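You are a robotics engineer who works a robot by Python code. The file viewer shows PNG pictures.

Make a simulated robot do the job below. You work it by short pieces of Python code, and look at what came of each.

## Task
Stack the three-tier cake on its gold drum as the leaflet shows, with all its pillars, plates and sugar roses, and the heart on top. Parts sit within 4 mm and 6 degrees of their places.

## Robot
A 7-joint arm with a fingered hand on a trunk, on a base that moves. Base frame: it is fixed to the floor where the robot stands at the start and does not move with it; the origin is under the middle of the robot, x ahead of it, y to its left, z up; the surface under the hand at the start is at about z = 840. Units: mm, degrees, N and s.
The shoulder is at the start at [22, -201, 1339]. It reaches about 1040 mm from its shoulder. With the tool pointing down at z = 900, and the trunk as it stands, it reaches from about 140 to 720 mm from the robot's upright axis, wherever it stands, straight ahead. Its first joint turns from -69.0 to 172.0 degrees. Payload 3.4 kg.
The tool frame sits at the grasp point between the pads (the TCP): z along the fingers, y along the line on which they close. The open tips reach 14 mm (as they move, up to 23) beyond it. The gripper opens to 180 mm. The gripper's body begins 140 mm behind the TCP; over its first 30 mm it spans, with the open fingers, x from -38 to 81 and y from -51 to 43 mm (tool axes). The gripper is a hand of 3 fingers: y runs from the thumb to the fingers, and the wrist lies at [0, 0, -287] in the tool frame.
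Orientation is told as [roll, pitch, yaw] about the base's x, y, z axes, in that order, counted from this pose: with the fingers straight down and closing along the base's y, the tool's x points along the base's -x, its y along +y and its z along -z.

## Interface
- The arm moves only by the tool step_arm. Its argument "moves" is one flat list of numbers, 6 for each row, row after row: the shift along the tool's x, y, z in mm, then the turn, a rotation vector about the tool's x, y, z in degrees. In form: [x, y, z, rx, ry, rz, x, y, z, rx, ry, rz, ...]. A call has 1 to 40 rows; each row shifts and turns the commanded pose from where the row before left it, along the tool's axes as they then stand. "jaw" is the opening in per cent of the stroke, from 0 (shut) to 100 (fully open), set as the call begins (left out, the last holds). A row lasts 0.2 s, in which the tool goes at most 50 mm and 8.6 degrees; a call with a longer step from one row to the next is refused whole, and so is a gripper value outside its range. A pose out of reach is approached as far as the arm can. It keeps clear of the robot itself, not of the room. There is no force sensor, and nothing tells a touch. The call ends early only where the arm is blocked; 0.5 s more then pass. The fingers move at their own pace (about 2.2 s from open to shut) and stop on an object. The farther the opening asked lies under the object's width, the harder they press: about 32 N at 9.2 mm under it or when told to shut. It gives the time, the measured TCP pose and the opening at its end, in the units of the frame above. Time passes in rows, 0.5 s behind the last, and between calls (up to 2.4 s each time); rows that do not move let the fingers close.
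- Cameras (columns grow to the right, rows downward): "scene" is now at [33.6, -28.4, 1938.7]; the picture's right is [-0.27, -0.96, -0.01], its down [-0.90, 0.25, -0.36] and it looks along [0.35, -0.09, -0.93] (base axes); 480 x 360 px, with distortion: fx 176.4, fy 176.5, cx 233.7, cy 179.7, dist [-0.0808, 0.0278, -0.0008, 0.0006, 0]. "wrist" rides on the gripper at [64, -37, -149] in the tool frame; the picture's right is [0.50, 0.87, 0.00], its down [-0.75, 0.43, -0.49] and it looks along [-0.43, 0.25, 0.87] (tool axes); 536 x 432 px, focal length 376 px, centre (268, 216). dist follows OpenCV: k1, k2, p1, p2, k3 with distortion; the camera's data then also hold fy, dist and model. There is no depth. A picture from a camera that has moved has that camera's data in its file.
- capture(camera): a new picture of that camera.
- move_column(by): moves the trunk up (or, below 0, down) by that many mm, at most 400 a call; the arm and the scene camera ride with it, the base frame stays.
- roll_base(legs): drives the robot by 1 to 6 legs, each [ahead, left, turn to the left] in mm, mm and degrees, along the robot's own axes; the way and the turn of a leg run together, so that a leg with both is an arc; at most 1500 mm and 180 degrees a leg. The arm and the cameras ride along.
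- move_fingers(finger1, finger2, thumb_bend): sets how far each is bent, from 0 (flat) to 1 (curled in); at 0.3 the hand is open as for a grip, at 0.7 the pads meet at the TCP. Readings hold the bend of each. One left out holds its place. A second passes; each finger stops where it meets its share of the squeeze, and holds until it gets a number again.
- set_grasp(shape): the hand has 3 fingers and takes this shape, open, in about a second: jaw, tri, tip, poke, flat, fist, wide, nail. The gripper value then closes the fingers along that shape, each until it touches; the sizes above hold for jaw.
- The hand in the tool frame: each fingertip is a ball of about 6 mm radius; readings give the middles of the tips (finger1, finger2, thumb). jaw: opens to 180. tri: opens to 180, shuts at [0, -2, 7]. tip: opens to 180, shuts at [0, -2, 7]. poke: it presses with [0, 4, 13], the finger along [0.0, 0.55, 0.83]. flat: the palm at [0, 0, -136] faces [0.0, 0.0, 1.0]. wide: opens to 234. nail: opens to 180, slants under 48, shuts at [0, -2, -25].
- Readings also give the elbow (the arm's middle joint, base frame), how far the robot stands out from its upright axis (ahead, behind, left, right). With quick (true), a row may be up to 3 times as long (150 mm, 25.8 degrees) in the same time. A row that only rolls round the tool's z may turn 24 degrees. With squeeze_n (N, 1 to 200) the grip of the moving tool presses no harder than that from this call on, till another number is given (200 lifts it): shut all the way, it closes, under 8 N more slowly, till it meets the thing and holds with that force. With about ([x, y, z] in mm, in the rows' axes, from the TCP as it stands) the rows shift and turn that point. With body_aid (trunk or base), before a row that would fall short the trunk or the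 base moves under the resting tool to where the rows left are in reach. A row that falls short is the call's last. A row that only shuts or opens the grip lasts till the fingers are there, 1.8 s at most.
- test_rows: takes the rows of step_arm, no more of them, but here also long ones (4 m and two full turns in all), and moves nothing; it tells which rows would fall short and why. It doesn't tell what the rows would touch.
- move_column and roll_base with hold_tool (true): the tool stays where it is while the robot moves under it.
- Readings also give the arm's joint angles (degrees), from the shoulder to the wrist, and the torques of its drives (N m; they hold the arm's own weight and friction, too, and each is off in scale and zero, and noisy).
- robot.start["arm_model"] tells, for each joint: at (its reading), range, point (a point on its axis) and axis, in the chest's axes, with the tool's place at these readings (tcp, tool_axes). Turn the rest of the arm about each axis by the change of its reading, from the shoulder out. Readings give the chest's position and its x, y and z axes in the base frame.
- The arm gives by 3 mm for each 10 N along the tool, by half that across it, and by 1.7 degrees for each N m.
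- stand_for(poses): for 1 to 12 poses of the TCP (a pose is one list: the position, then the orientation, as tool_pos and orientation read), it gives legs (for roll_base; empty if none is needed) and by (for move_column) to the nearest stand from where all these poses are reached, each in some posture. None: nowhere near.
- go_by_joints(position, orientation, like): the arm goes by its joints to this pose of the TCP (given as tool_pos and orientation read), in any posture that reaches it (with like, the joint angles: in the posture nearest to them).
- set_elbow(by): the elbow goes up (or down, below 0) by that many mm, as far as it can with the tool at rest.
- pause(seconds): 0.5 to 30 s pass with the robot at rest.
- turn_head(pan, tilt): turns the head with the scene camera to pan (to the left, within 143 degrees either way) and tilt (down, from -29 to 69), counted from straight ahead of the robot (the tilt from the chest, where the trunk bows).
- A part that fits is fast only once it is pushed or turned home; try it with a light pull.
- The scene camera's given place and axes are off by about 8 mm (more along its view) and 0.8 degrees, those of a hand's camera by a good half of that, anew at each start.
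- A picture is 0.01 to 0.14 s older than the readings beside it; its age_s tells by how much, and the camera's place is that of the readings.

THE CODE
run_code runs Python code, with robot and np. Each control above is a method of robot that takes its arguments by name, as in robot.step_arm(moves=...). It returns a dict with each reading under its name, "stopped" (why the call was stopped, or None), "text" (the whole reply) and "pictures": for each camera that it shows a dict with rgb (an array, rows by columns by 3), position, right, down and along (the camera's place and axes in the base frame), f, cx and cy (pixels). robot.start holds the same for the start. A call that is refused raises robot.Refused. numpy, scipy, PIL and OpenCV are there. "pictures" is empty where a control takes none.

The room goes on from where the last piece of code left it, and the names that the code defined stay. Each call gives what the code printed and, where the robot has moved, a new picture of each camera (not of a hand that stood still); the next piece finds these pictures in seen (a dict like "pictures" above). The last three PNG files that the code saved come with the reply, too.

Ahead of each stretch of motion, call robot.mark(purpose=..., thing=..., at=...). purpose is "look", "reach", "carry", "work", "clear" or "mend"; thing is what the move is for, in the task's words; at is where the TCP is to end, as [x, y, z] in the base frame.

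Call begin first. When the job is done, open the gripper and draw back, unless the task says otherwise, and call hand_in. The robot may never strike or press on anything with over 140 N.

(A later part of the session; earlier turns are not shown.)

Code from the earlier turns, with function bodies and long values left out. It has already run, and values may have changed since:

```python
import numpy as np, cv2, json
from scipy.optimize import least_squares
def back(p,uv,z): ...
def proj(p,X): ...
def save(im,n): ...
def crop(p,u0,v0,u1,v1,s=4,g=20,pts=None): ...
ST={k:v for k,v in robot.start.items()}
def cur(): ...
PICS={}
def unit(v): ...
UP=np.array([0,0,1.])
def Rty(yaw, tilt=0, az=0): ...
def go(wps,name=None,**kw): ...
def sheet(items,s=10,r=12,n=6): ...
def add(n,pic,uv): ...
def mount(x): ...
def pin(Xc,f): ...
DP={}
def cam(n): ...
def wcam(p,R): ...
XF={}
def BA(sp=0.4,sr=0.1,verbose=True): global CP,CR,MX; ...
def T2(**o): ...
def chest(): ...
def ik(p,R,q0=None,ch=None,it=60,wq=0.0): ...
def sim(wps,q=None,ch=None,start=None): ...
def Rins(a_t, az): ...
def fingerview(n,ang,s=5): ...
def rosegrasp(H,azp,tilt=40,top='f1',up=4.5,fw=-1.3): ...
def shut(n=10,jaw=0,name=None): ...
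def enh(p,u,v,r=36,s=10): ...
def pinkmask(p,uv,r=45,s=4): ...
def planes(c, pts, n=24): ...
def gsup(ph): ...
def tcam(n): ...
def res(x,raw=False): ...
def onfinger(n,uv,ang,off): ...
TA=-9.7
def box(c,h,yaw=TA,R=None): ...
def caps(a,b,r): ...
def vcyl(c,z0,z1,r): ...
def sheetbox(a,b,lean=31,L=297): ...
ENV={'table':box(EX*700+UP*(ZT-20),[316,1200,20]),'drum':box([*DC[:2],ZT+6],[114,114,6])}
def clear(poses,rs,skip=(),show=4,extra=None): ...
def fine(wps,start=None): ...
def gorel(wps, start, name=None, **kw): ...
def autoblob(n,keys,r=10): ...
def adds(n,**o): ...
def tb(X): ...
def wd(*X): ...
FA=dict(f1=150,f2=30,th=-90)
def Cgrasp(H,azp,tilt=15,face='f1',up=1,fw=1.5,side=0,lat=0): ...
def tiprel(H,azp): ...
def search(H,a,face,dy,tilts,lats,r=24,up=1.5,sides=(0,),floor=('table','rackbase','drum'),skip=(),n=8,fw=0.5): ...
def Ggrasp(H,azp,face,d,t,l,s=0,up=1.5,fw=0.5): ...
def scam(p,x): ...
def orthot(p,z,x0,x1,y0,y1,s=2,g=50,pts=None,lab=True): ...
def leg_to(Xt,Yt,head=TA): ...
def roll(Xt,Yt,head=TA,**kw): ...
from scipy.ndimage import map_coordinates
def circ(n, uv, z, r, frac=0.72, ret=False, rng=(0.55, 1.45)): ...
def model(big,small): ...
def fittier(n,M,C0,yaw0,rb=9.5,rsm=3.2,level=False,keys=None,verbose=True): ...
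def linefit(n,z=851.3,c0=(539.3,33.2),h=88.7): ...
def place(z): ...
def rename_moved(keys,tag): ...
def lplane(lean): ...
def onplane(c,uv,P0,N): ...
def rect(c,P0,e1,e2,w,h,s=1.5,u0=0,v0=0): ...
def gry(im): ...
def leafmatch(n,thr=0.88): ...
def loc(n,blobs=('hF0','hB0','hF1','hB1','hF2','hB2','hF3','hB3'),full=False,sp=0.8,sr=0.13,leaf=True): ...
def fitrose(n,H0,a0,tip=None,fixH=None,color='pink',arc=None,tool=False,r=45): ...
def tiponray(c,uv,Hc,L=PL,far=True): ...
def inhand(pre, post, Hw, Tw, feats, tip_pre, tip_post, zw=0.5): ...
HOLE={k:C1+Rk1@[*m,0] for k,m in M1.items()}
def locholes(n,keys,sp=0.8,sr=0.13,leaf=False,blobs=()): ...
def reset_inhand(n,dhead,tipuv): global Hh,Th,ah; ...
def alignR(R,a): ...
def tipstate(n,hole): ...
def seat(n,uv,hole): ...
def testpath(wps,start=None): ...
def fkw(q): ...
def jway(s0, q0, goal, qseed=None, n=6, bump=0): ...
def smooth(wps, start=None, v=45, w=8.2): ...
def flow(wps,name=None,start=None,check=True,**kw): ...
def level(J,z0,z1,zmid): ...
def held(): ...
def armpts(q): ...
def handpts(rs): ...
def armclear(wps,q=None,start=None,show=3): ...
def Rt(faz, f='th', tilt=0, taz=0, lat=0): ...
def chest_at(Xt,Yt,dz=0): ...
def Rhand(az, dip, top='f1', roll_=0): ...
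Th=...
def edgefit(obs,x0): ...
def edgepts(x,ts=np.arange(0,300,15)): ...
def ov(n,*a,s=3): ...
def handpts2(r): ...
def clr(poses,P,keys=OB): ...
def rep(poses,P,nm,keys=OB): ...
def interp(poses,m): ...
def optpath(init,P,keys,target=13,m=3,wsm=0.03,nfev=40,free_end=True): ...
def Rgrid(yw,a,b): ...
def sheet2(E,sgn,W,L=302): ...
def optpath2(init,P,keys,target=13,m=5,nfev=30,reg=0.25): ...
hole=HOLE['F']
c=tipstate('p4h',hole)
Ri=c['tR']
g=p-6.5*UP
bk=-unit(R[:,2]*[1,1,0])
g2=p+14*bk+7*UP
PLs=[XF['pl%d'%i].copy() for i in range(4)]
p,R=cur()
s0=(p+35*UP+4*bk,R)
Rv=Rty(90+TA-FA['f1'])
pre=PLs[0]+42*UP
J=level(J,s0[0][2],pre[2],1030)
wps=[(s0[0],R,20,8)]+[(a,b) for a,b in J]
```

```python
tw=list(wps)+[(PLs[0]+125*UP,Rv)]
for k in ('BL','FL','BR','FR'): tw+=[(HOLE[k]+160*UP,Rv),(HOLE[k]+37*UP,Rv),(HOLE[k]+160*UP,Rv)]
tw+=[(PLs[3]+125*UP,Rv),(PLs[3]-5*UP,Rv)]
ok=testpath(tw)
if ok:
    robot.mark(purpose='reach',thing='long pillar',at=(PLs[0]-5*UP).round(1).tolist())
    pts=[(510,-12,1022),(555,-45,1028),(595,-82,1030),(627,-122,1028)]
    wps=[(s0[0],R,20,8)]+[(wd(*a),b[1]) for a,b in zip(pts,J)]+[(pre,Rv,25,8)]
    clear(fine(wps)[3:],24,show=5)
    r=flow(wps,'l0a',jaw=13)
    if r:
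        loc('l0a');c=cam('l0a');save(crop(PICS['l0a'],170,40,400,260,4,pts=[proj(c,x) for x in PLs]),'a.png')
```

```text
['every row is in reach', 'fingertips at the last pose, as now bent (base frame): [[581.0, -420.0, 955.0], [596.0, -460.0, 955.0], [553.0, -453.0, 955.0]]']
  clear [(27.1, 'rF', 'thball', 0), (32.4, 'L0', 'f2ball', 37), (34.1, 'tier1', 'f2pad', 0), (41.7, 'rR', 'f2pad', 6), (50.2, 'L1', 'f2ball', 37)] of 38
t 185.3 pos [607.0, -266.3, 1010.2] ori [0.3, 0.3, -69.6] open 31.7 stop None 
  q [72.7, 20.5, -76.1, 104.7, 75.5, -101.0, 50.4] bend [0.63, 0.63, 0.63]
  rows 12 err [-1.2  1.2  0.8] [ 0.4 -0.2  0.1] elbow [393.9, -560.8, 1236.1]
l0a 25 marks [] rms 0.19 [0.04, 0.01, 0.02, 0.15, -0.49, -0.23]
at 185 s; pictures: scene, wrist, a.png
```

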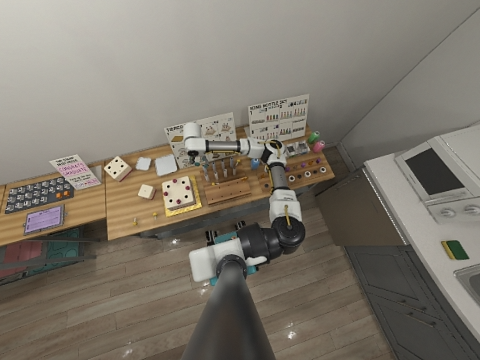

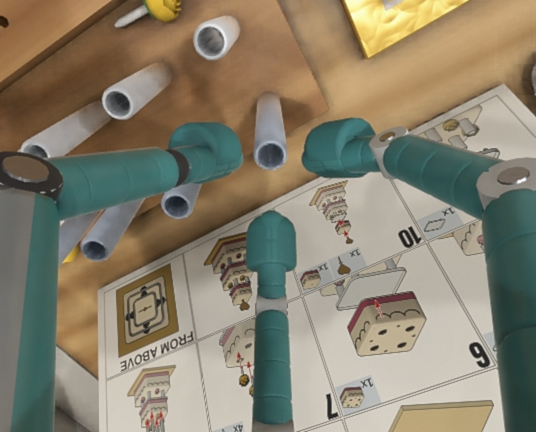

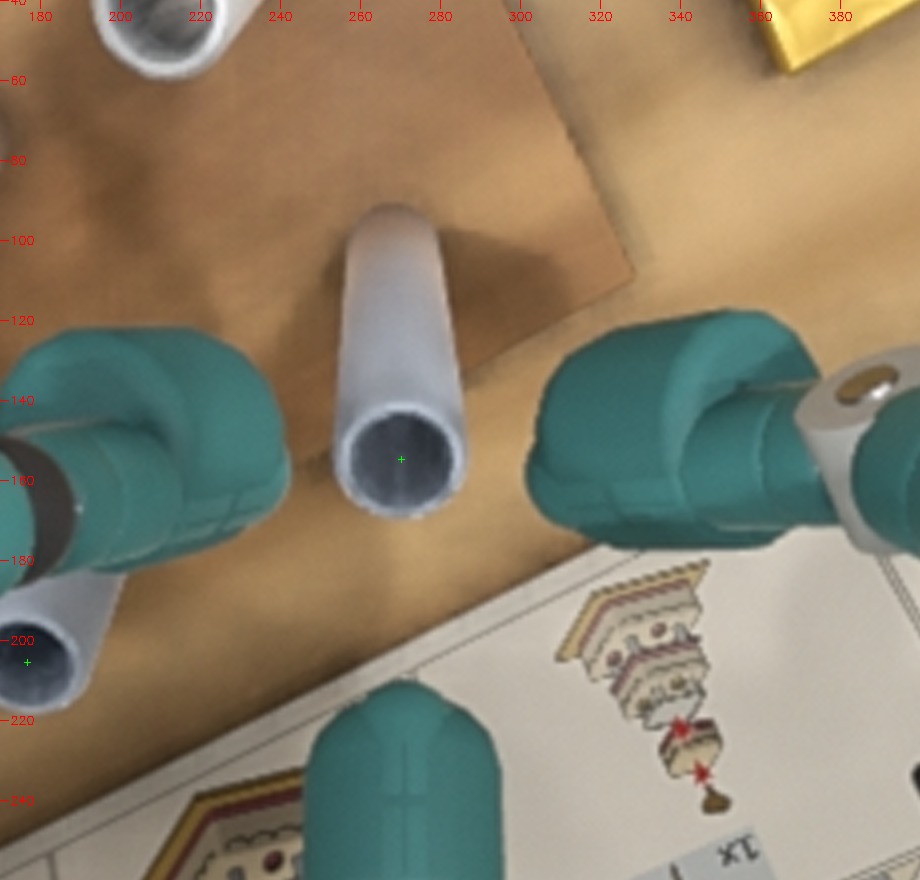

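```python
def radial(n,C,rs,z=None):
    c=cam(n);g=PICS[n]['rgb'].astype(float).mean(2);an=np.arange(24)*np.pi/12
    X=C+np.stack([np.cos(an)[:,None]*rs,np.sin(an)[:,None]*rs,0*an[:,None]*rs],-1);q=proj(c,X.reshape(-1,3))
    return map_coordinates(g,[q[:,1],q[:,0]],order=1).reshape(24,-1)
rs=np.arange(5,11.1,0.5);I=radial('l0a',PLs[0],rs);print(rs);print(I[::2].round().astype(int))
rs=np.arange(7,12.1,0.5);I=radial('q2k',HOLE['FR'],rs);print(rs);print(I[::2].round().astype(int))
save(np.hstack([crop(PICS['q2k'],95,200,155,260,10,g=10),crop(PICS['l0a'],240,125,300,185,10,g=10)]),'a.png')
```

```text
[ 5.   5.5  6.   6.5  7.   7.5  8.   8.5  9.   9.5 10.  10.5 11. ]
[[ 78  83  85 100 132 151 156 156 150 147 147 148 150]
 [ 69  72  73 102 158 175 175 169 157 151 152 151 150]
 [ 56  70  86 129 174 186 166 152 152 150 148 147 147]
 [ 53  61  84 125 164 167 155 145 142 147 149 142 136]
 [ 51  60  96 148 184 187 173 165 162 165 168 172 174]
 [ 70  72  94 144 191 190 165 156 153 152 152 153 155]
 [ 68  74  98 138 166 167 153 142 135 130 130 132 133]
 [ 75  80  95 126 164 178 155 127 122 102  90  89  87]
 [ 79  87  94 115 159 168 156 136 100  79  74  73  75]
 [ 90  95 101 111 127 134 142 137 116 107 106 108 110]
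 [ 80  85  90 102 131 151 153 138 130 128 127 127 128]
 [ 89  95 103 117 137 152 162 160 155 152 153 154 154]]
[ 7.   7.5  8.   8.5  9.   9.5 10.  10.5 11.  11.5 12. ]
[[ 15  31  57  63  68 117 164 144 118 109 106]
 [121 112 110 111 111 112 113 114 115 116 117]
 [106 106 104 105 107 108 110 113 116 119 122]
 [ 73 110 106 101 100 100 100 100 101 102 102]
 [  5   5   6   5   4  72 156 179 177 176 177]
 [  2   3   3   2  10  98 221 246 243 243 243]
 [ 15  17  20  22  21  75 196 235 229 230 232]
 [ 27  28  27  28  25  88 225 237 235 235 233]
 [ 27  28  26  19  32 102 217 236 231 229 229]
 [ 28  25  40  68  76 137 212 219 216 218 220]
 [ 23  47  84  86  88 145 218 220 218 219 219]
 [ 24  50  70  69  76 137 196 210 205 201 199]]
at 185 s; pictures: a.png
```

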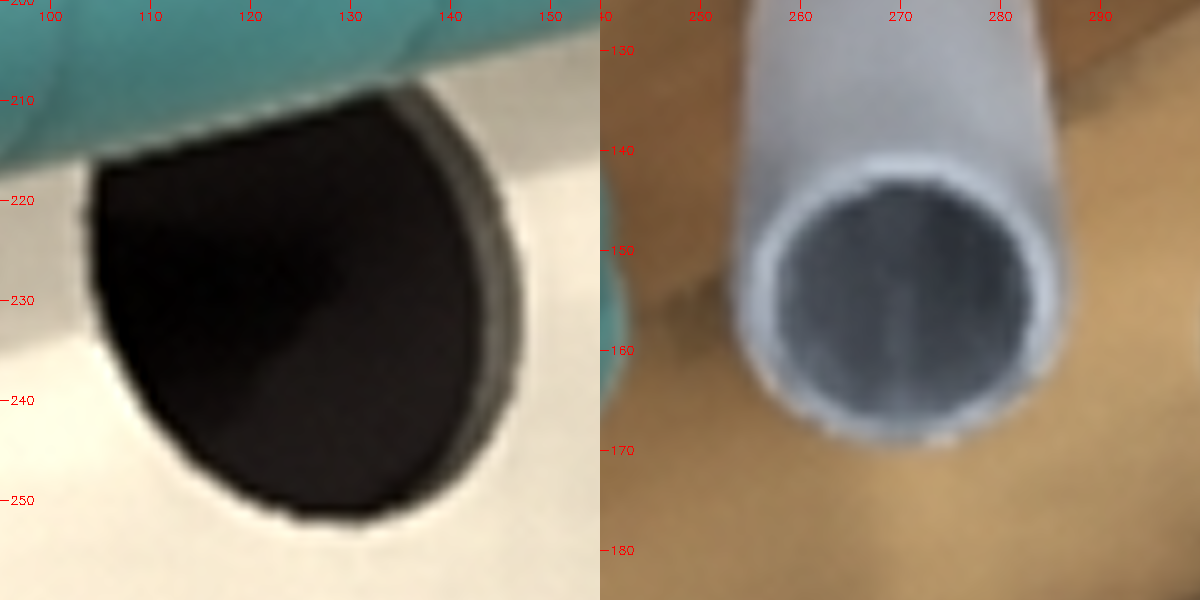

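```python
def pgrasp(P_,pic,name,R=None,n=6):
    c=cam(pic);R=Rv if R is None else R;g=P_-5*UP
    flow([(g+18*UP,R,16,3),(g,R,9,3)],name+'b',start=pic);loc(name+'b');c=cam(name+'b');print('  tcp off',tb(c['tp']-g))
    return g
g=pgrasp(PLs[0],'l0a','l0')
c=cam('l0b');save(crop(PICS['l0b'],200,80,350,230,6,g=10,pts=[proj(c,PLs[0]),proj(c,PLs[0]-120.6*UP)]),'a.png')
```

```text
t 186.6 pos [608.9, -267.1, 962.3] ori [-0.2, -0.1, -69.5] open 31.7 stop None 
  q [69.3, 20.3, -78.9, 102.7, 71.3, -97.8, 48.8] bend [0.63, 0.63, 0.63]
  rows 4 err [ 0.7  0.4 -0.1] [-0.2  0.2  0.2] elbow [391.6, -558.3, 1214.1]
l0b 19 marks [] rms 0.19 [0.1, 0.04, -0.1, -0.76, -0.82, -0.74]
  tcp off [ 0.1 -0.4 -0.8]
at 187 s; pictures: scene, wrist, a.png
```

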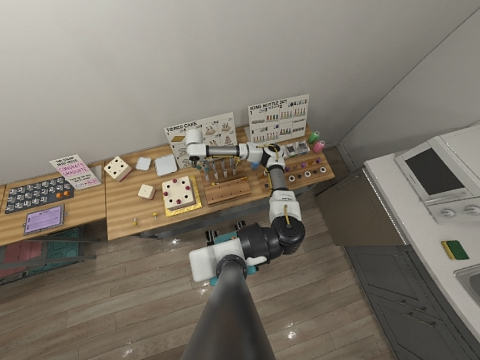

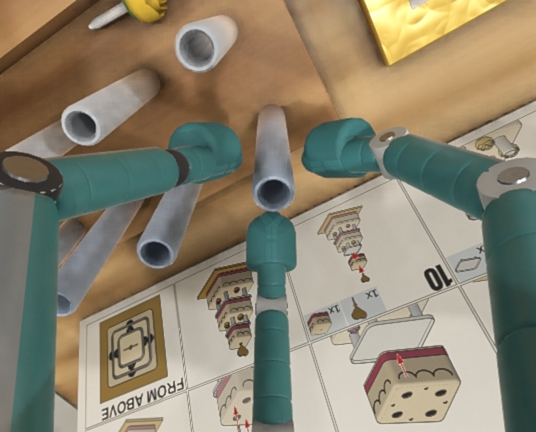

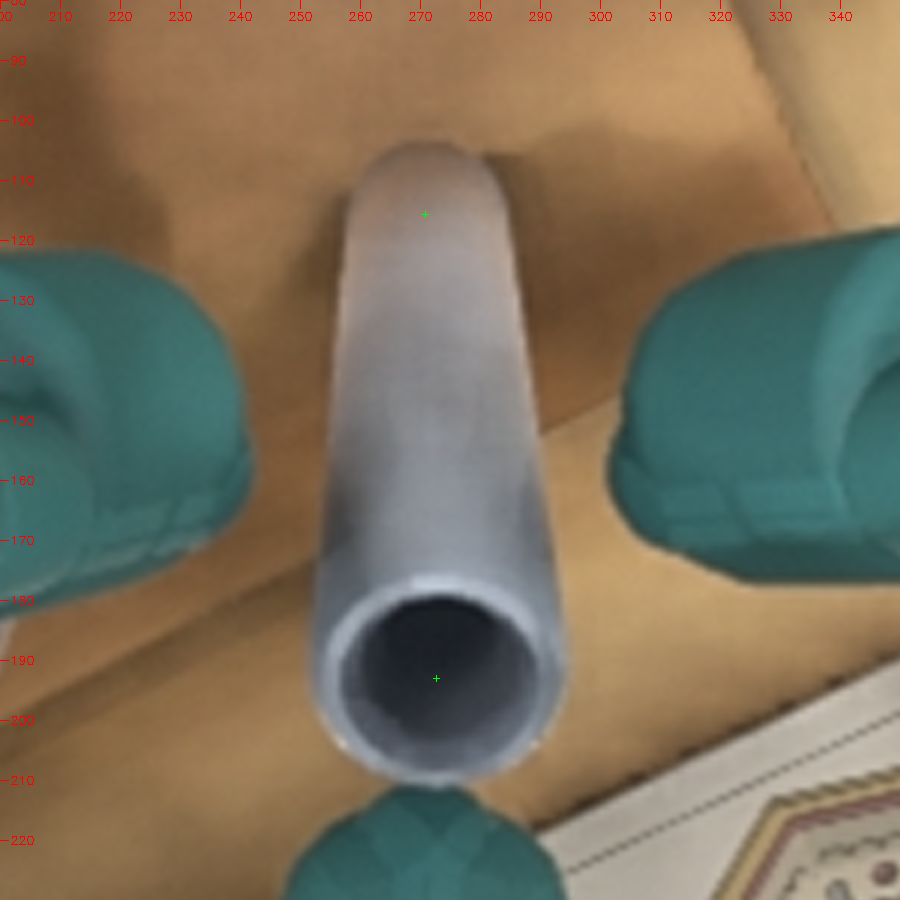

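```python
shut(6,name='l0c')
LP_=120.6
def pcarry(hole,pic,name,L=120.6,zb=978,gap=7,tag='long pillar',skip=(),zfin=None):
    c=cam(pic);p,R=c['tp'],c['tR'];off=L-5.5
    g=hole+(gap+off)*UP;hi=zb+off;d=(g-p)*[1,1,0];n=np.linalg.norm(d)
    wps=[(p+15*UP,R,12,3),(np.array([*p[:2],hi-25]),R,40,3),(p*[1,1,0]+d*0.15+hi*UP,Rv,40,3),(p*[1,1,0]+d*(1-12/n)+hi*UP,Rv,45,3),(g*[1,1,0]+(hi-14)*UP,Rv,25,3),(g,Rv,14,3)]
    ex=np.array([[0,0,z,9] for z in np.linspace(0,off-9,10)])
    clear(fine(wps,(p,R))[3:],15,extra=ex,skip=skip)
    robot.mark(purpose='carry',thing=tag,at=(hole+37*UP if zfin is None else np.array([*hole[:2],zfin])).round(1).tolist())
    return flow(wps,name,start=pic)
loc('l0c');ENV.pop('L0');hole=HOLE['BL']
r=pcarry(hole,'l0c','l0d',zb=968)
if r:
    locholes('l0d',['AFL','ABR','AFR'],leaf=True);c=cam('l0d');print(tb(c['tp']-hole))
    save(np.hstack([crop(PICS['l0c'],220,70,330,220,6,g=10),crop(PICS['l0d'],220,70,330,220,6,g=10,pts=[proj(c,hole)])]),'a.png')
```

```text
t 188.1 pos [609.0, -267.1, 962.2] ori [-0.2, -0.1, -69.5] open 13.6 stop None 
  q [69.2, 20.3, -78.9, 102.7, 71.3, -97.7, 48.8] bend [0.67, 0.67, 0.67]
  tips [[12.8, 7.5, 7.5], [-12.2, 7.2, 7.4], [-0.6, -11.2, 7.2]]
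l0c 20 marks [] rms 0.21 [0.13, 0.01, -0.1, -0.68, -0.88, -0.74]
  clear [(7.5, 'tier1', 'held', 45), (12.0, 'rB', 'held', 35), (27.9, 'rL', 'held', 45), (29.6, 'rackbase', 'held', 0)] of 46
t 191.6 pos [590.5, -19.8, 1052.5] ori [-0.2, -0.1, -69.5] open 13.9 stop None 
  q [83.9, -11.3, -83.4, 82.4, 82.6, -97.1, 62.5] bend [0.67, 0.67, 0.67]
  rows 11 err [ 0.5  0.7 -2.1] [-0.2  0.2  0.2] elbow [446.7, -356.5, 1304.1]
l0d 20 marks ['AFR'] rms 0.17 [0.07, -0.06, -0.1, 0.26, 0.25, 0.36]
[  0.5   1.  120.3]
at 192 s; pictures: scene, wrist, a.png
```

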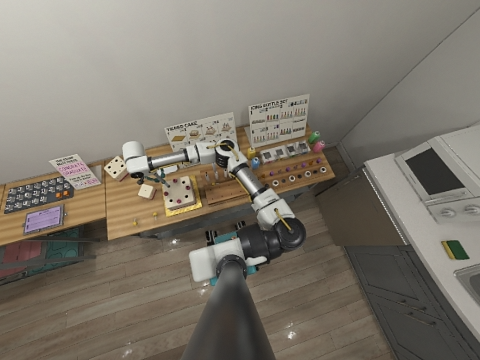

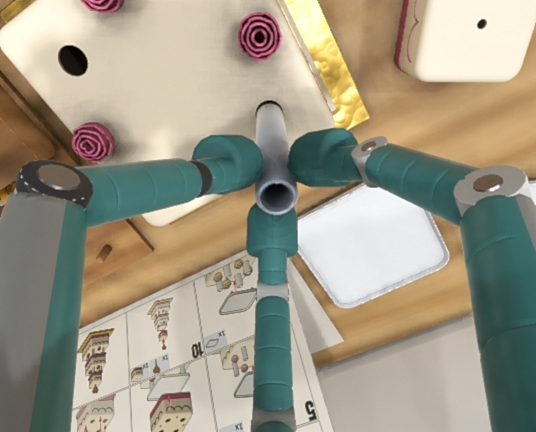

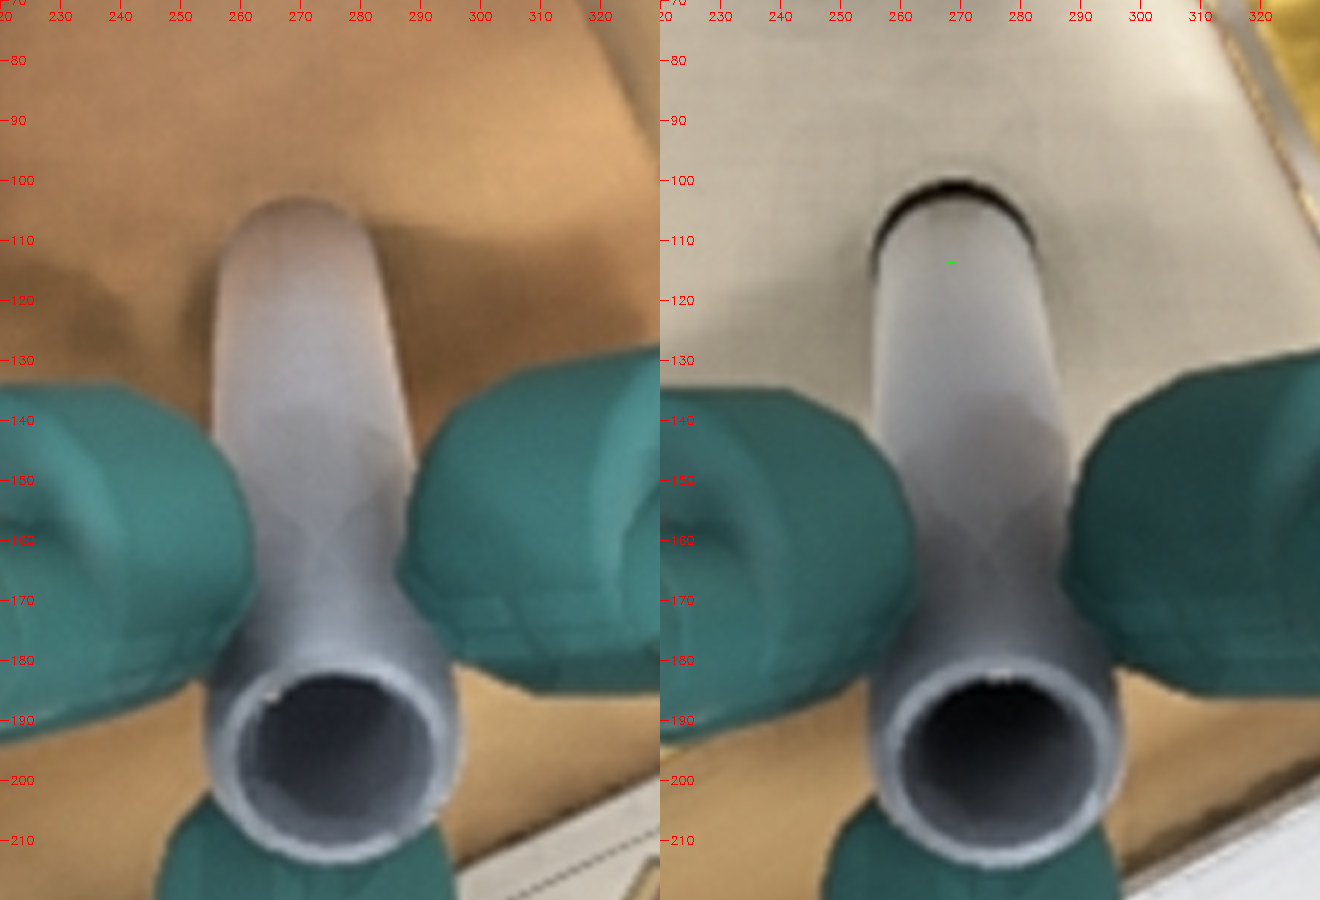

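```python
p,R=cur();go([(p-14*UP,R,3,3)],'l0e')
save(np.hstack([crop(PICS[n],230,80,320,220,7,g=10) for n in('l0d','l0e')]),'a.png')
```

```text
t 193.0 pos [591.6, -18.7, 1038.6] ori [-0.2, -0.1, -69.5] open 13.9 stop None 
  q [82.8, -11.2, -84.3, 82.2, 81.6, -96.2, 62.3] bend [0.67, 0.67, 0.67]
  err [1.1 1.1 0.1] [0. 0. 0.]
at 193 s; pictures: scene, wrist, a.png
```

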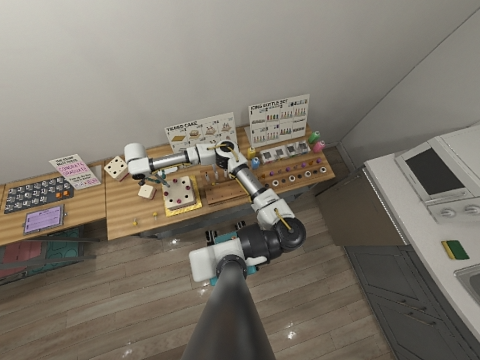

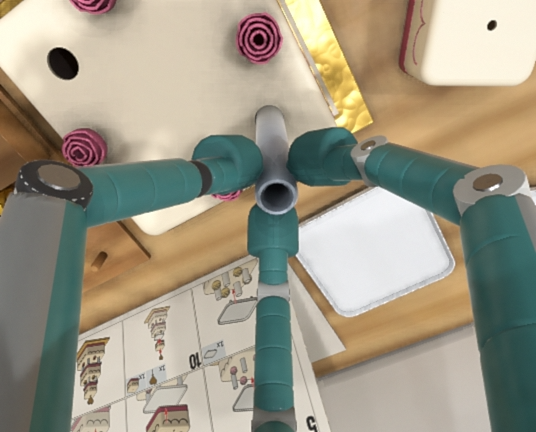

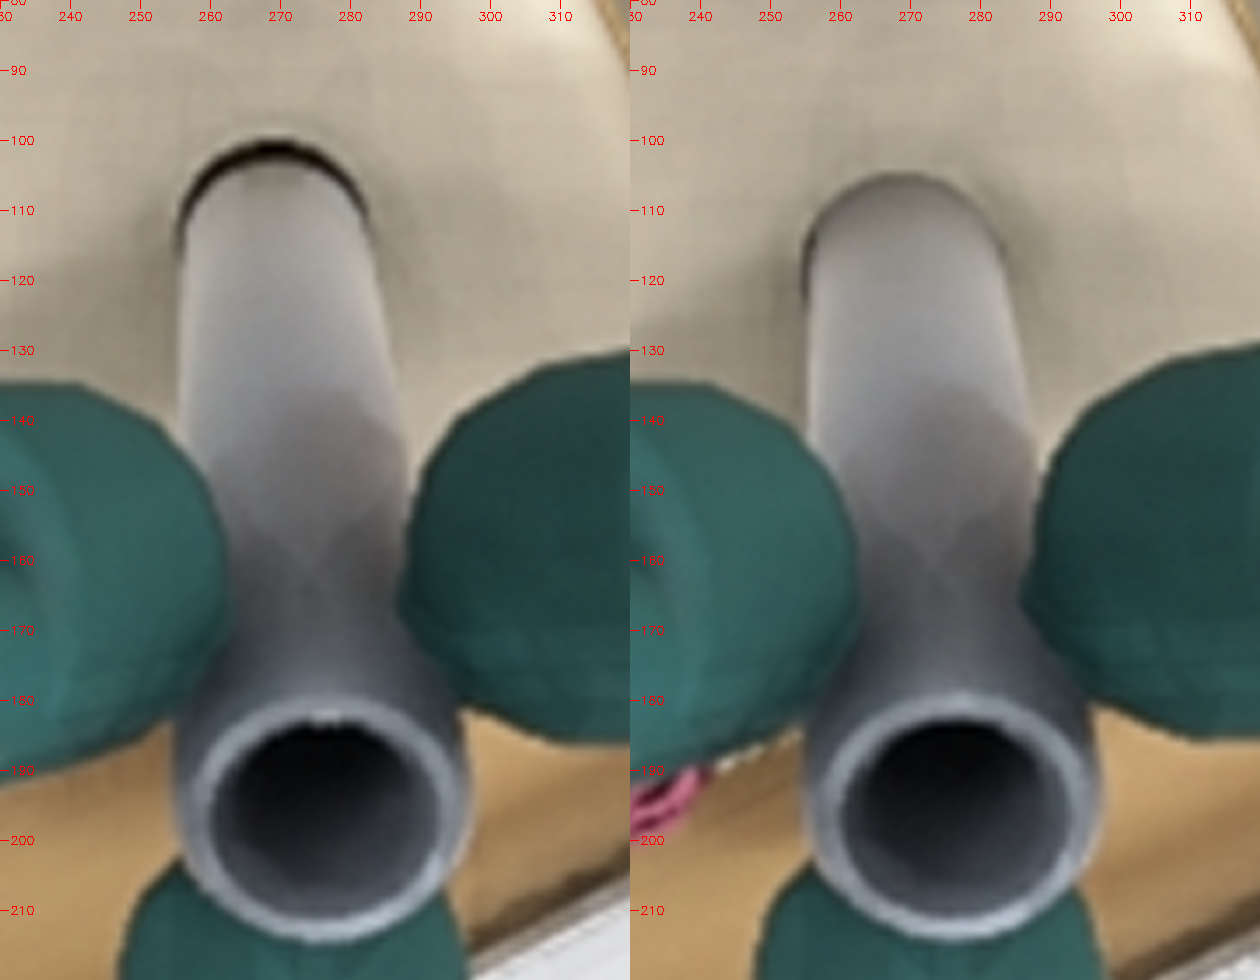

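```python
locholes('l0e',['AFL','ABR','AFR'],leaf=True);c=cam('l0e');print(tb(c['tp']-hole))
g=hole+(114.3-66)*UP-Rv@np.array([0.5,0.8,0])
flow([(g+12*UP,Rv,16,3),(g,Rv,8,3)],'l0f',start='l0e')
save(np.hstack([crop(PICS[n],230,120,320,240,7,g=10) for n in('l0e','l0f')]),'a.png')
```

```text
l0e 19 marks ['AFR'] rms 0.13 [0.04, -0.01, -0.12, -0.63, -0.67, 0.35]
[  0.7   1.2 106.4]
t 194.8 pos [588.1, -23.6, 981.7] ori [0.1, -0.3, -69.6] open 13.1 stop None 
  q [79.0, -10.5, -89.0, 82.4, 78.1, -91.9, 62.3] bend [0.67, 0.67, 0.68]
  rows 5 err [-1.4 -2.4  0.9] [-0.2 -0.2  0.1] elbow [441.5, -358.0, 1266.6]
at 195 s; pictures: scene, wrist, a.png
```

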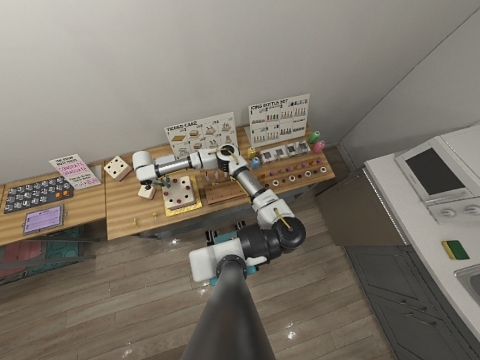

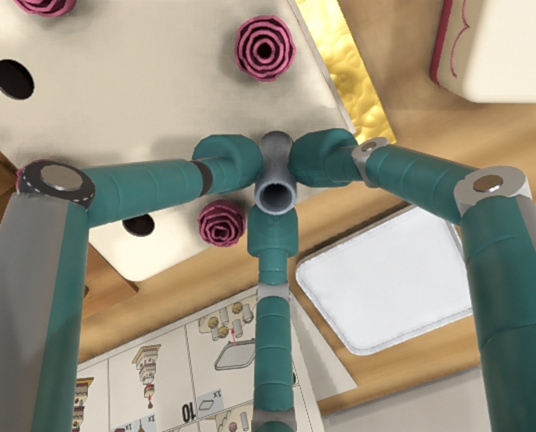

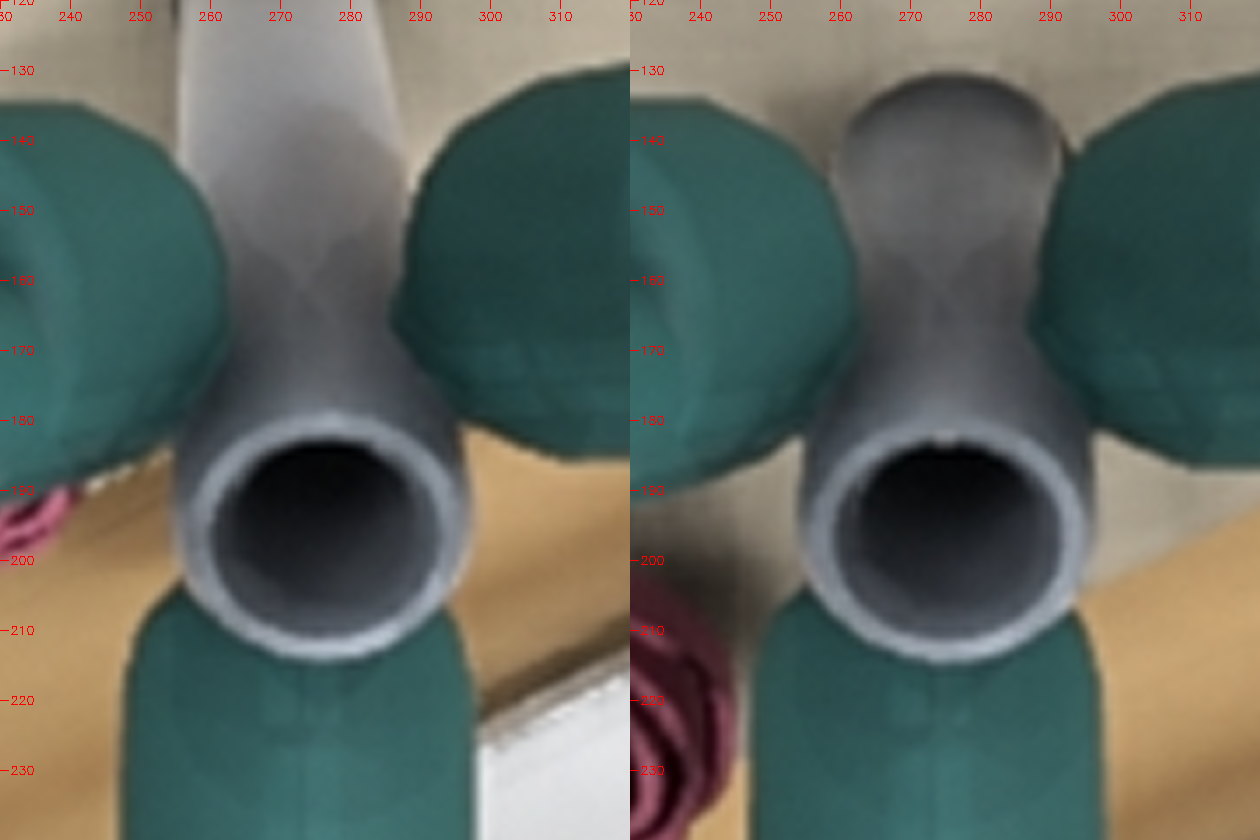

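```python
locholes('l0f',['AFL','ABR','AFR'],leaf=True);c=cam('l0f');print(tb(c['tp']-hole),proj(c,hole))
g=hole+(114.3-79)*UP-Rv@np.array([0.5,0.8,0]);d=g-c['tp'];print(d)
gorel([(c['tp']+d*[0.7,0.7,1],Rv,5,3)],'l0f','l0g')
save(np.hstack([crop(PICS[n],230,120,320,240,7,g=10) for n in('l0f','l0g')]),'a.png')
```

```text
l0f 12 marks ['ABR', 'AFR'] rms 0.07 [-0.01, -0.04, -0.01, 0.35, 0.93, -0.51]
[-1.2 -2.4 48.7] [275.8 147.5]
[  1.    1.4 -13.4]
t 195.7 pos [590.3, -21.3, 968.3] ori [-0.3, 0.0, -70.2] open 13.8 stop None 
  q [78.0, -10.8, -89.6, 81.1, 77.8, -90.9, 61.9] bend [0.67, 0.67, 0.67]
  err [1.1 0.4 0.5] [-0.1  0.3 -0.5]
at 196 s; pictures: scene, wrist, a.png
```

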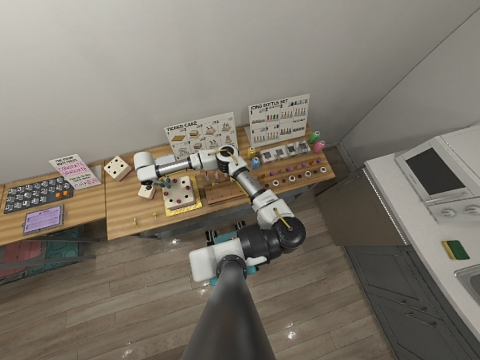

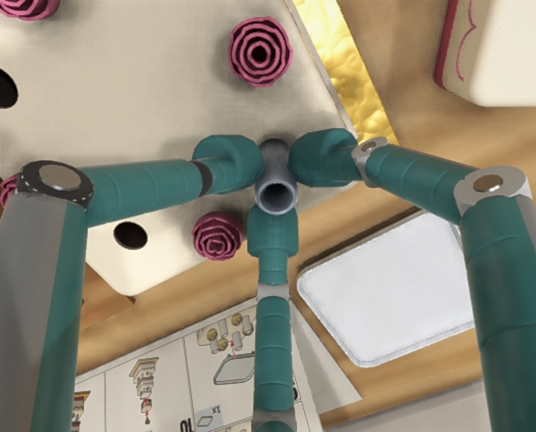

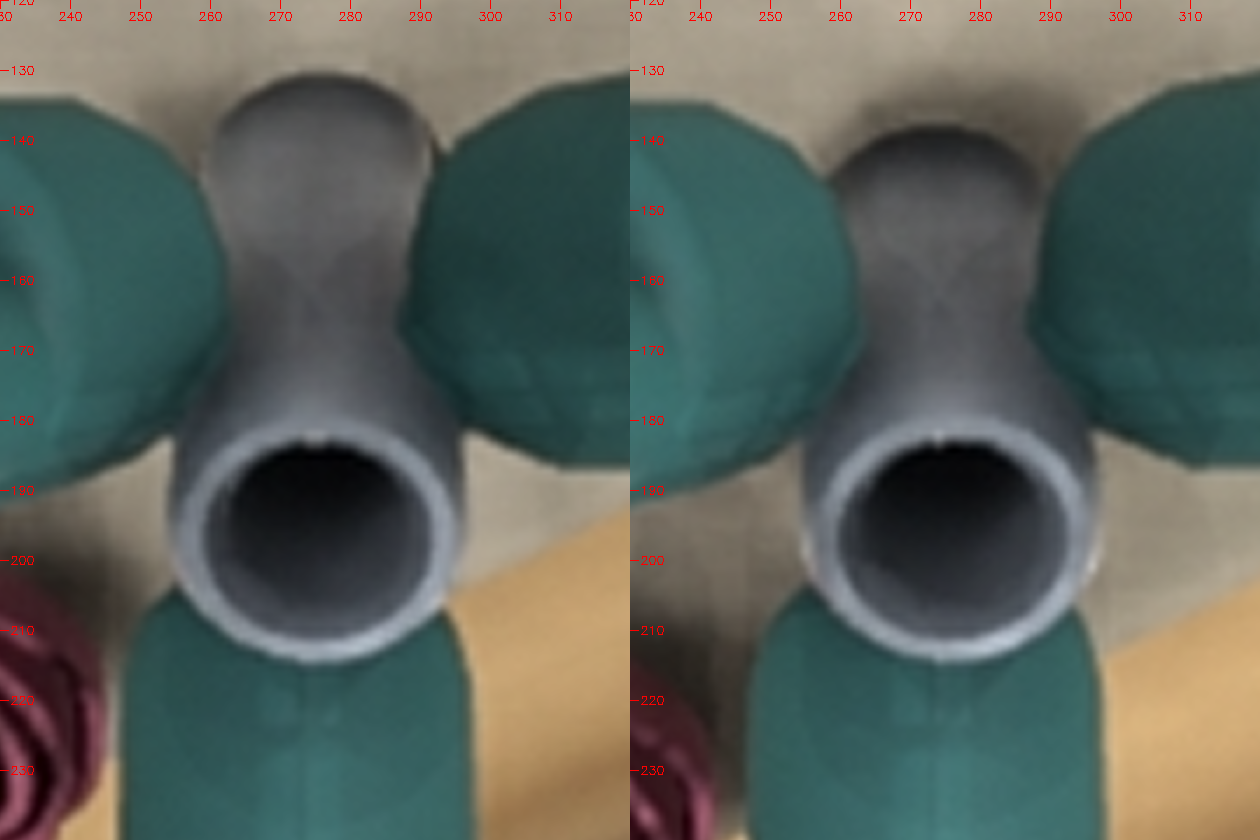

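```python
p,R=cur();robot.mark(purpose='clear',thing='long pillar',at=(p+40*UP).round(1).tolist())
go([(p,R,1,1),(p+0.5*UP,R,1,1),(p+2*UP,R,2,1),(p+42*UP,R,14,3)],'l0h',jaw=13)
locholes('l0h',['AFL','ABR','AFR'],leaf=True);c=cam('l0h')
save(crop(PICS['l0h'],230,100,320,200,9,g=10,pts=[proj(c,hole+z*UP) for z in(0,30,40,50)]),'a.png')
```

```text
t 198.3 pos [587.9, -18.9, 1009.9] ori [-0.3, 0.1, -70.2] open 30.9 stop None 
  q [80.7, -10.7, -86.3, 82.7, 80.0, -94.3, 62.9] bend [0.63, 0.63, 0.63]
  err [-2.4  2.4 -0.4] [0.1 0.  0. ]
l0h 16 marks ['ABR', 'AFR'] rms 0.09 [-0.01, -0.0, 0.01, 0.09, -1.85, -0.17]
at 198 s; pictures: scene, wrist, a.png
```

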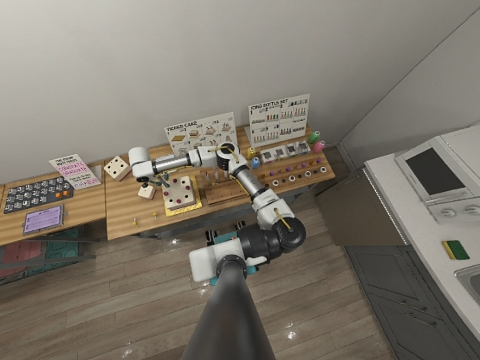

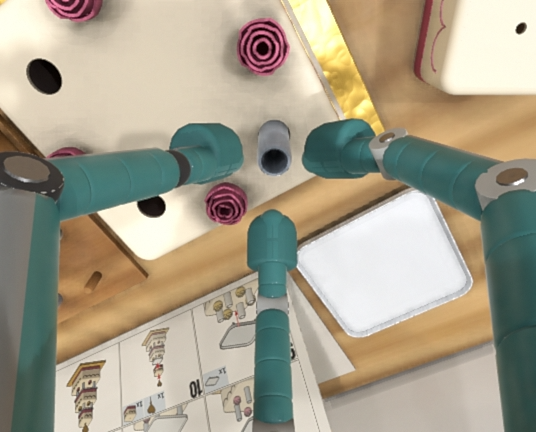

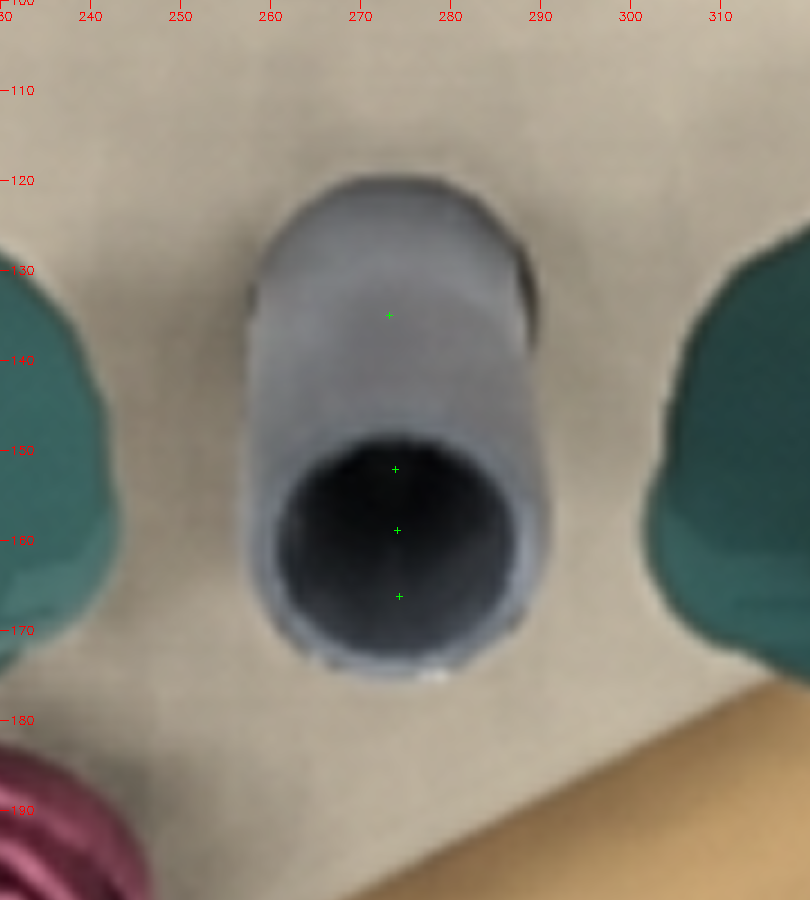

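```python
ENV['pBL']=vcyl(HOLE['BL'],932,975,9)
def footfit(n,hole,off=114.3,rp=9.0,rh=9.6,show=True):
    c=cam(n);B0=c['tp']+c['tR']@np.array([0,0,off]);uv0=proj(c,(B0+hole)/2);U,V=np.meshgrid(np.arange(round(uv0[0])-21,round(uv0[0])+22),np.arange(round(uv0[1])-21,round(uv0[1])+10))
    I=PICS[n]['rgb'].astype(float).mean(2)[V,U].ravel();uv=np.c_[U.ravel(),V.ravel()].astype(float)
    Xh=back(c,uv,hole[2])[:,:2];Xb=back(c,uv,B0[2])[:,:2];Xt=back(c,uv,B0[2]+60)[:,:2];du=(uv[:,0]-uv0[0])/14;dv=(uv[:,1]-uv0[1])/14
    sg=lambda d:1/(1+np.exp(np.clip(d/0.27,-40,40)))
    def f(x,ret=False):
        a=Xb-x[:2];b=Xt-(x[:2]+(c['tp'][:2]-x[:2])*0.55)-a;t=np.clip(-(a*b).sum(1)/(b*b).sum(1),0,1);mp=sg(np.linalg.norm(a+t[:,None]*b,axis=1)-rp);mh=sg(np.linalg.norm(Xh-x[2:4],axis=1)-rh)
        mi=(1-mp)*(1-mh);A=np.c_[mp,mp*du,mp*dv,mp*du**2,mi,mi*du,mi*dv,mi*du**2];y=I-15*(1-mp)*mh;k=np.linalg.lstsq(A,y,rcond=None)[0];e=A@k-y
        return e if ret else np.r_[e/6,(x[2:4]-hole[:2])/0.5]
    best=min((least_squares(f,np.r_[B0[:2]+d,hole[:2]],loss='soft_l1') for d in ([0,0],[2,0],[-2,0],[0,2],[0,-2])),key=lambda s:s.cost);x=best.x
    d=x[2:4]-x[:2]
    if show: print('foot in tool',(c['tR'].T@(np.r_[x[:2],B0[2]]-c['tp'])).round(1),'hole seen off',(x[2:4]-hole[:2]).round(2),'foot->hole',d.round(2).tolist(),'gap %.1f'%(B0[2]-hole[2]),'rms %.1f'%f(x,True).std())
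    return np.r_[d,0],B0[2]-hole[2]
footfit('l0d',HOLE['BL'])
def toppick(P_,name,start,zlo=1012):
    c=cam(start);pre=P_+42*UP;d=(pre-c['tp'])*[1,1,0];n=np.linalg.norm(d);z=max(zlo,pre[2])
    robot.mark(purpose='reach',thing=TAG,at=(P_-5*UP).round(1).tolist())
    wps=[(c['tp']*[1,1,0]+d*0.12+z*UP+4*UP,Rv,35,5),(c['tp']*[1,1,0]+d*(1-15/n)+(z+4)*UP,Rv,45,5),(pre,Rv,20,5)]
    clear(fine(wps,(c['tp'],c['tR'])),21.5,show=3)
    flow(wps,name+'a',start=start);loc(name+'a');c=cam(name+'a')
    save(crop(PICS[name+'a'],220,90,320,200,6,g=10,pts=[proj(c,P_)]),'a.png')
TAG='long pillar'
toppick(PLs[1],'l1','l0h')
```

```text
foot in tool [ -0.4  -0.1 114.3] hole seen off [0.5 0.1] foot->hole [-0.12, -0.22] gap 6.0 rms 6.5
  clear [(23.0, 'pBL', 'f1ball', 0), (31.5, 'L1', 'f2ball', 39), (44.6, 'rB', 'f2ball', 2)] of 40
t 201.0 pos [601.3, -327.4, 1008.1] ori [0.4, 0.1, -69.7] open 30.9 stop None 
  q [79.3, 29.8, -83.4, 109.0, 80.9, -93.9, 48.0] bend [0.63, 0.63, 0.63]
  rows 8 err [ 3.2 -0.9 -1.3] [ 0.2 -0.3 -0. ] elbow [374.3, -615.8, 1275.0]
l1a 22 marks [] rms 0.24 [0.12, 0.01, 0.04, -0.36, -0.08, -0.01]
at 201 s; pictures: scene, wrist, a.png
```

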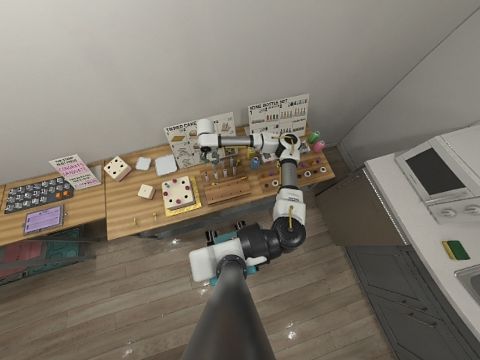

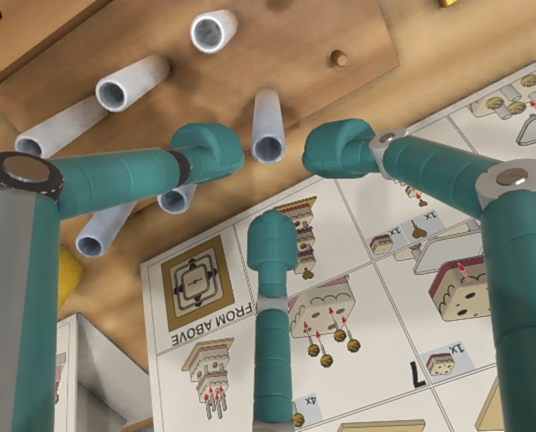

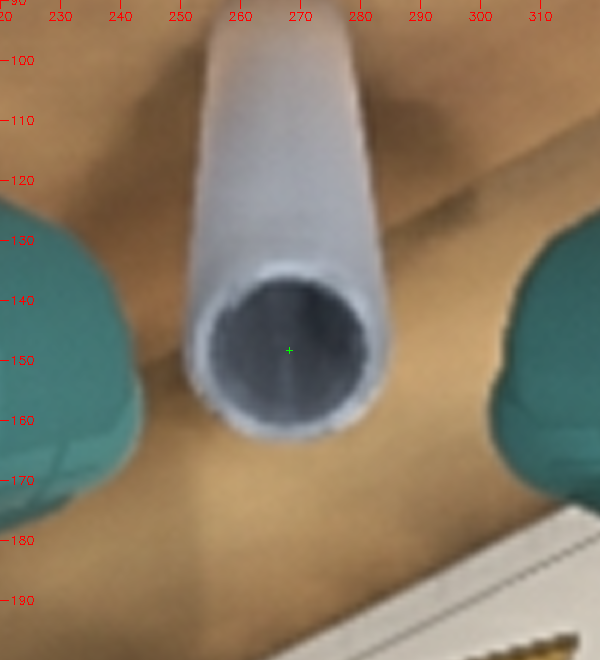

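```python
def pcarry(hole,pic,name,off=114.3,zb=968,gap=6,zfin=None):
    c=cam(pic);p,R=c['tp'],c['tR']
    g=hole+(gap+off)*UP;hi=zb+off;d=(g-p)*[1,1,0];n=np.linalg.norm(d)
    wps=[(p+20*UP,R,12,3),(np.array([*p[:2],hi-25]),R,40,3),(p*[1,1,0]+d*0.12+hi*UP,Rv,40,3),(p*[1,1,0]+d*(1-10/n)+hi*UP,Rv,45,3),(g*[1,1,0]+(hi-12)*UP,Rv,25,3),(g,Rv,12,3)]
    ex=np.array([[0,0,z,9] for z in np.linspace(0,off-9,10)])
    clear(fine(wps,(p,R))[3:],15,extra=ex)
    robot.mark(purpose='carry',thing=TAG,at=(hole+36*UP).round(1).tolist())
    return flow(wps,name,start=pic)
def pfetch(P_,key,hole,name,marks,off=114.3,zb=968):
    pgrasp(P_,name+'a',name);c=cam(name+'b');e=c['tp']-(P_-5*UP)
    if np.linalg.norm(e[:2])>2.2: print('off centre, stop');return
    shut(6,name=name+'c');DP[name+'c']=DP[name+'b']+np.r_[0,0,0,PICS[name+'b']['tp']-PICS[name+'c']['tp']];ENV.pop(key,None)
    o=off-(e[2]+0.8)*-1
    r=pcarry(hole,name+'c',name+'d',off=o,zb=zb)
    if r:
        locholes(name+'d',marks,leaf=True);c=cam(name+'d');print(tb(c['tp']-hole));d=footfit(name+'d',hole,o)
        save(np.hstack([crop(PICS[name+'c'],220,70,330,220,6,g=10),crop(PICS[name+'d'],220,70,330,220,6,g=10,pts=[proj(c,hole)])]),'a.png');return d,o
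hole=HOLE['FL'];res_=pfetch(PLs[1],'L1',hole,'l1',['ABR','AFR'])
```

```text
t 202.4 pos [596.7, -325.4, 963.5] ori [0.0, -0.2, -69.7] open 30.9 stop None 
  q [76.4, 29.4, -86.8, 108.1, 77.1, -90.6, 48.0] bend [0.63, 0.63, 0.63]
  rows 4 err [-1.4  1.1  1.1] [-0.2 -0.1  0. ] elbow [371.4, -615.0, 1256.0]
l1b 17 marks [] rms 0.18 [0.1, -0.01, 0.06, 0.37, -0.3, -0.68]
  tcp off [-1.2  0.6  0.4]
t 203.6 pos [596.6, -325.5, 963.3] ori [0.0, -0.2, -69.7] open 15.7 stop None 
  q [76.4, 29.4, -86.8, 108.1, 77.1, -90.5, 48.0] bend [0.67, 0.68, 0.66]
  tips [[10.7, 5.7, 6.5], [-11.3, 5.2, 6.6], [0.6, -13.2, 7.4]]
  clear [(6.5, 'tier1', 'held', 56), (12.2, 'rR', 'held', 37), (25.6, 'S0', 'held', 20), (27.9, 'rL', 'held', 55)] of 57
t 207.4 pos [499.1, -4.1, 1052.9] ori [-0.3, 0.1, -69.8] open 15.8 stop None 
  q [84.7, -9.7, -85.2, 98.6, 85.5, -96.5, 77.5] bend [0.67, 0.67, 0.66]
  rows 14 err [ 1.4  1.  -1.1] [-0.   0.3 -0.1] elbow [450.0, -367.3, 1303.2]
l1d 16 marks ['ABR'] rms 0.14 [-0.03, 0.01, 0.07, 0.06, 0.01, -0.04]
[  1.3   1.3 120.3]
foot in tool [ -2.   -0.6 115.5] hole seen off [0.6 0.1] foot->hole [-0.29, 1.28] gap 4.8 rms 6.6
at 207 s; pictures: scene, wrist, a.png
```

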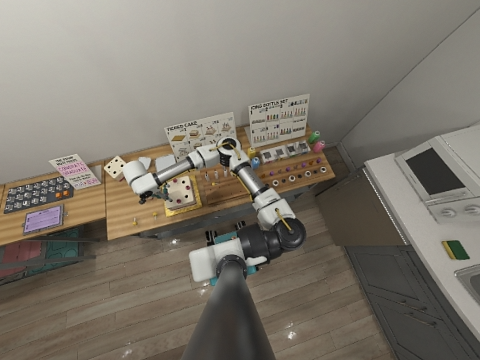

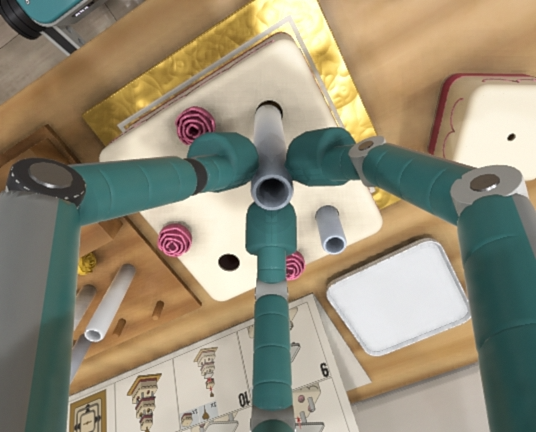

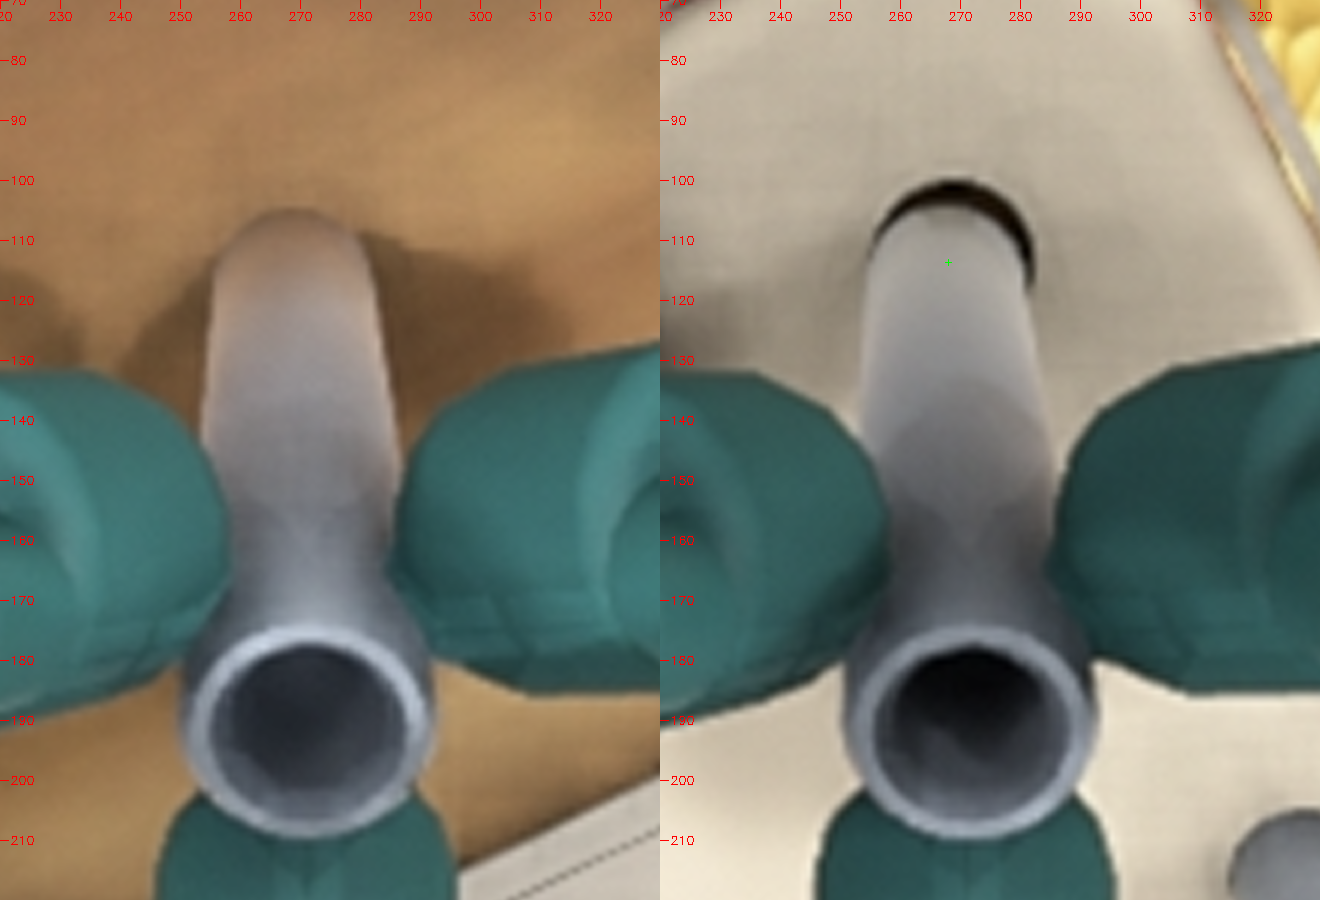

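```python
(d,gap),o=res_;p,R=cur();go([(p+d-(gap-2.2)*UP,R,3,3)],'l1e')
locholes('l1e',['ABR','AFR'],leaf=True);c=cam('l1e');print(tb(c['tp']-hole));d,gap=footfit('l1e',hole,o)
save(crop(PICS['l1e'],240,85,300,135,12,g=10),'a.png')
```

```text
t 208.0 pos [498.5, -4.4, 1049.6] ori [-0.3, 0.1, -69.8] open 15.7 stop None 
  q [84.5, -9.6, -85.4, 98.7, 85.3, -96.4, 77.5] bend [0.67, 0.67, 0.66]
  err [-0.3 -1.6 -0.7] [0. 0. 0.]
l1e 14 marks ['ABR'] rms 0.06 [-0.03, -0.03, 0.06, 0.22, -0.11, 0.17]
[  0.9   0.8 117.3]
foot in tool [ -1.4  -0.9 115.5] hole seen off [ 0.5 -0.1] foot->hole [0.43, 1.07] gap 1.7 rms 6.3
at 208 s; pictures: scene, wrist, a.png
```

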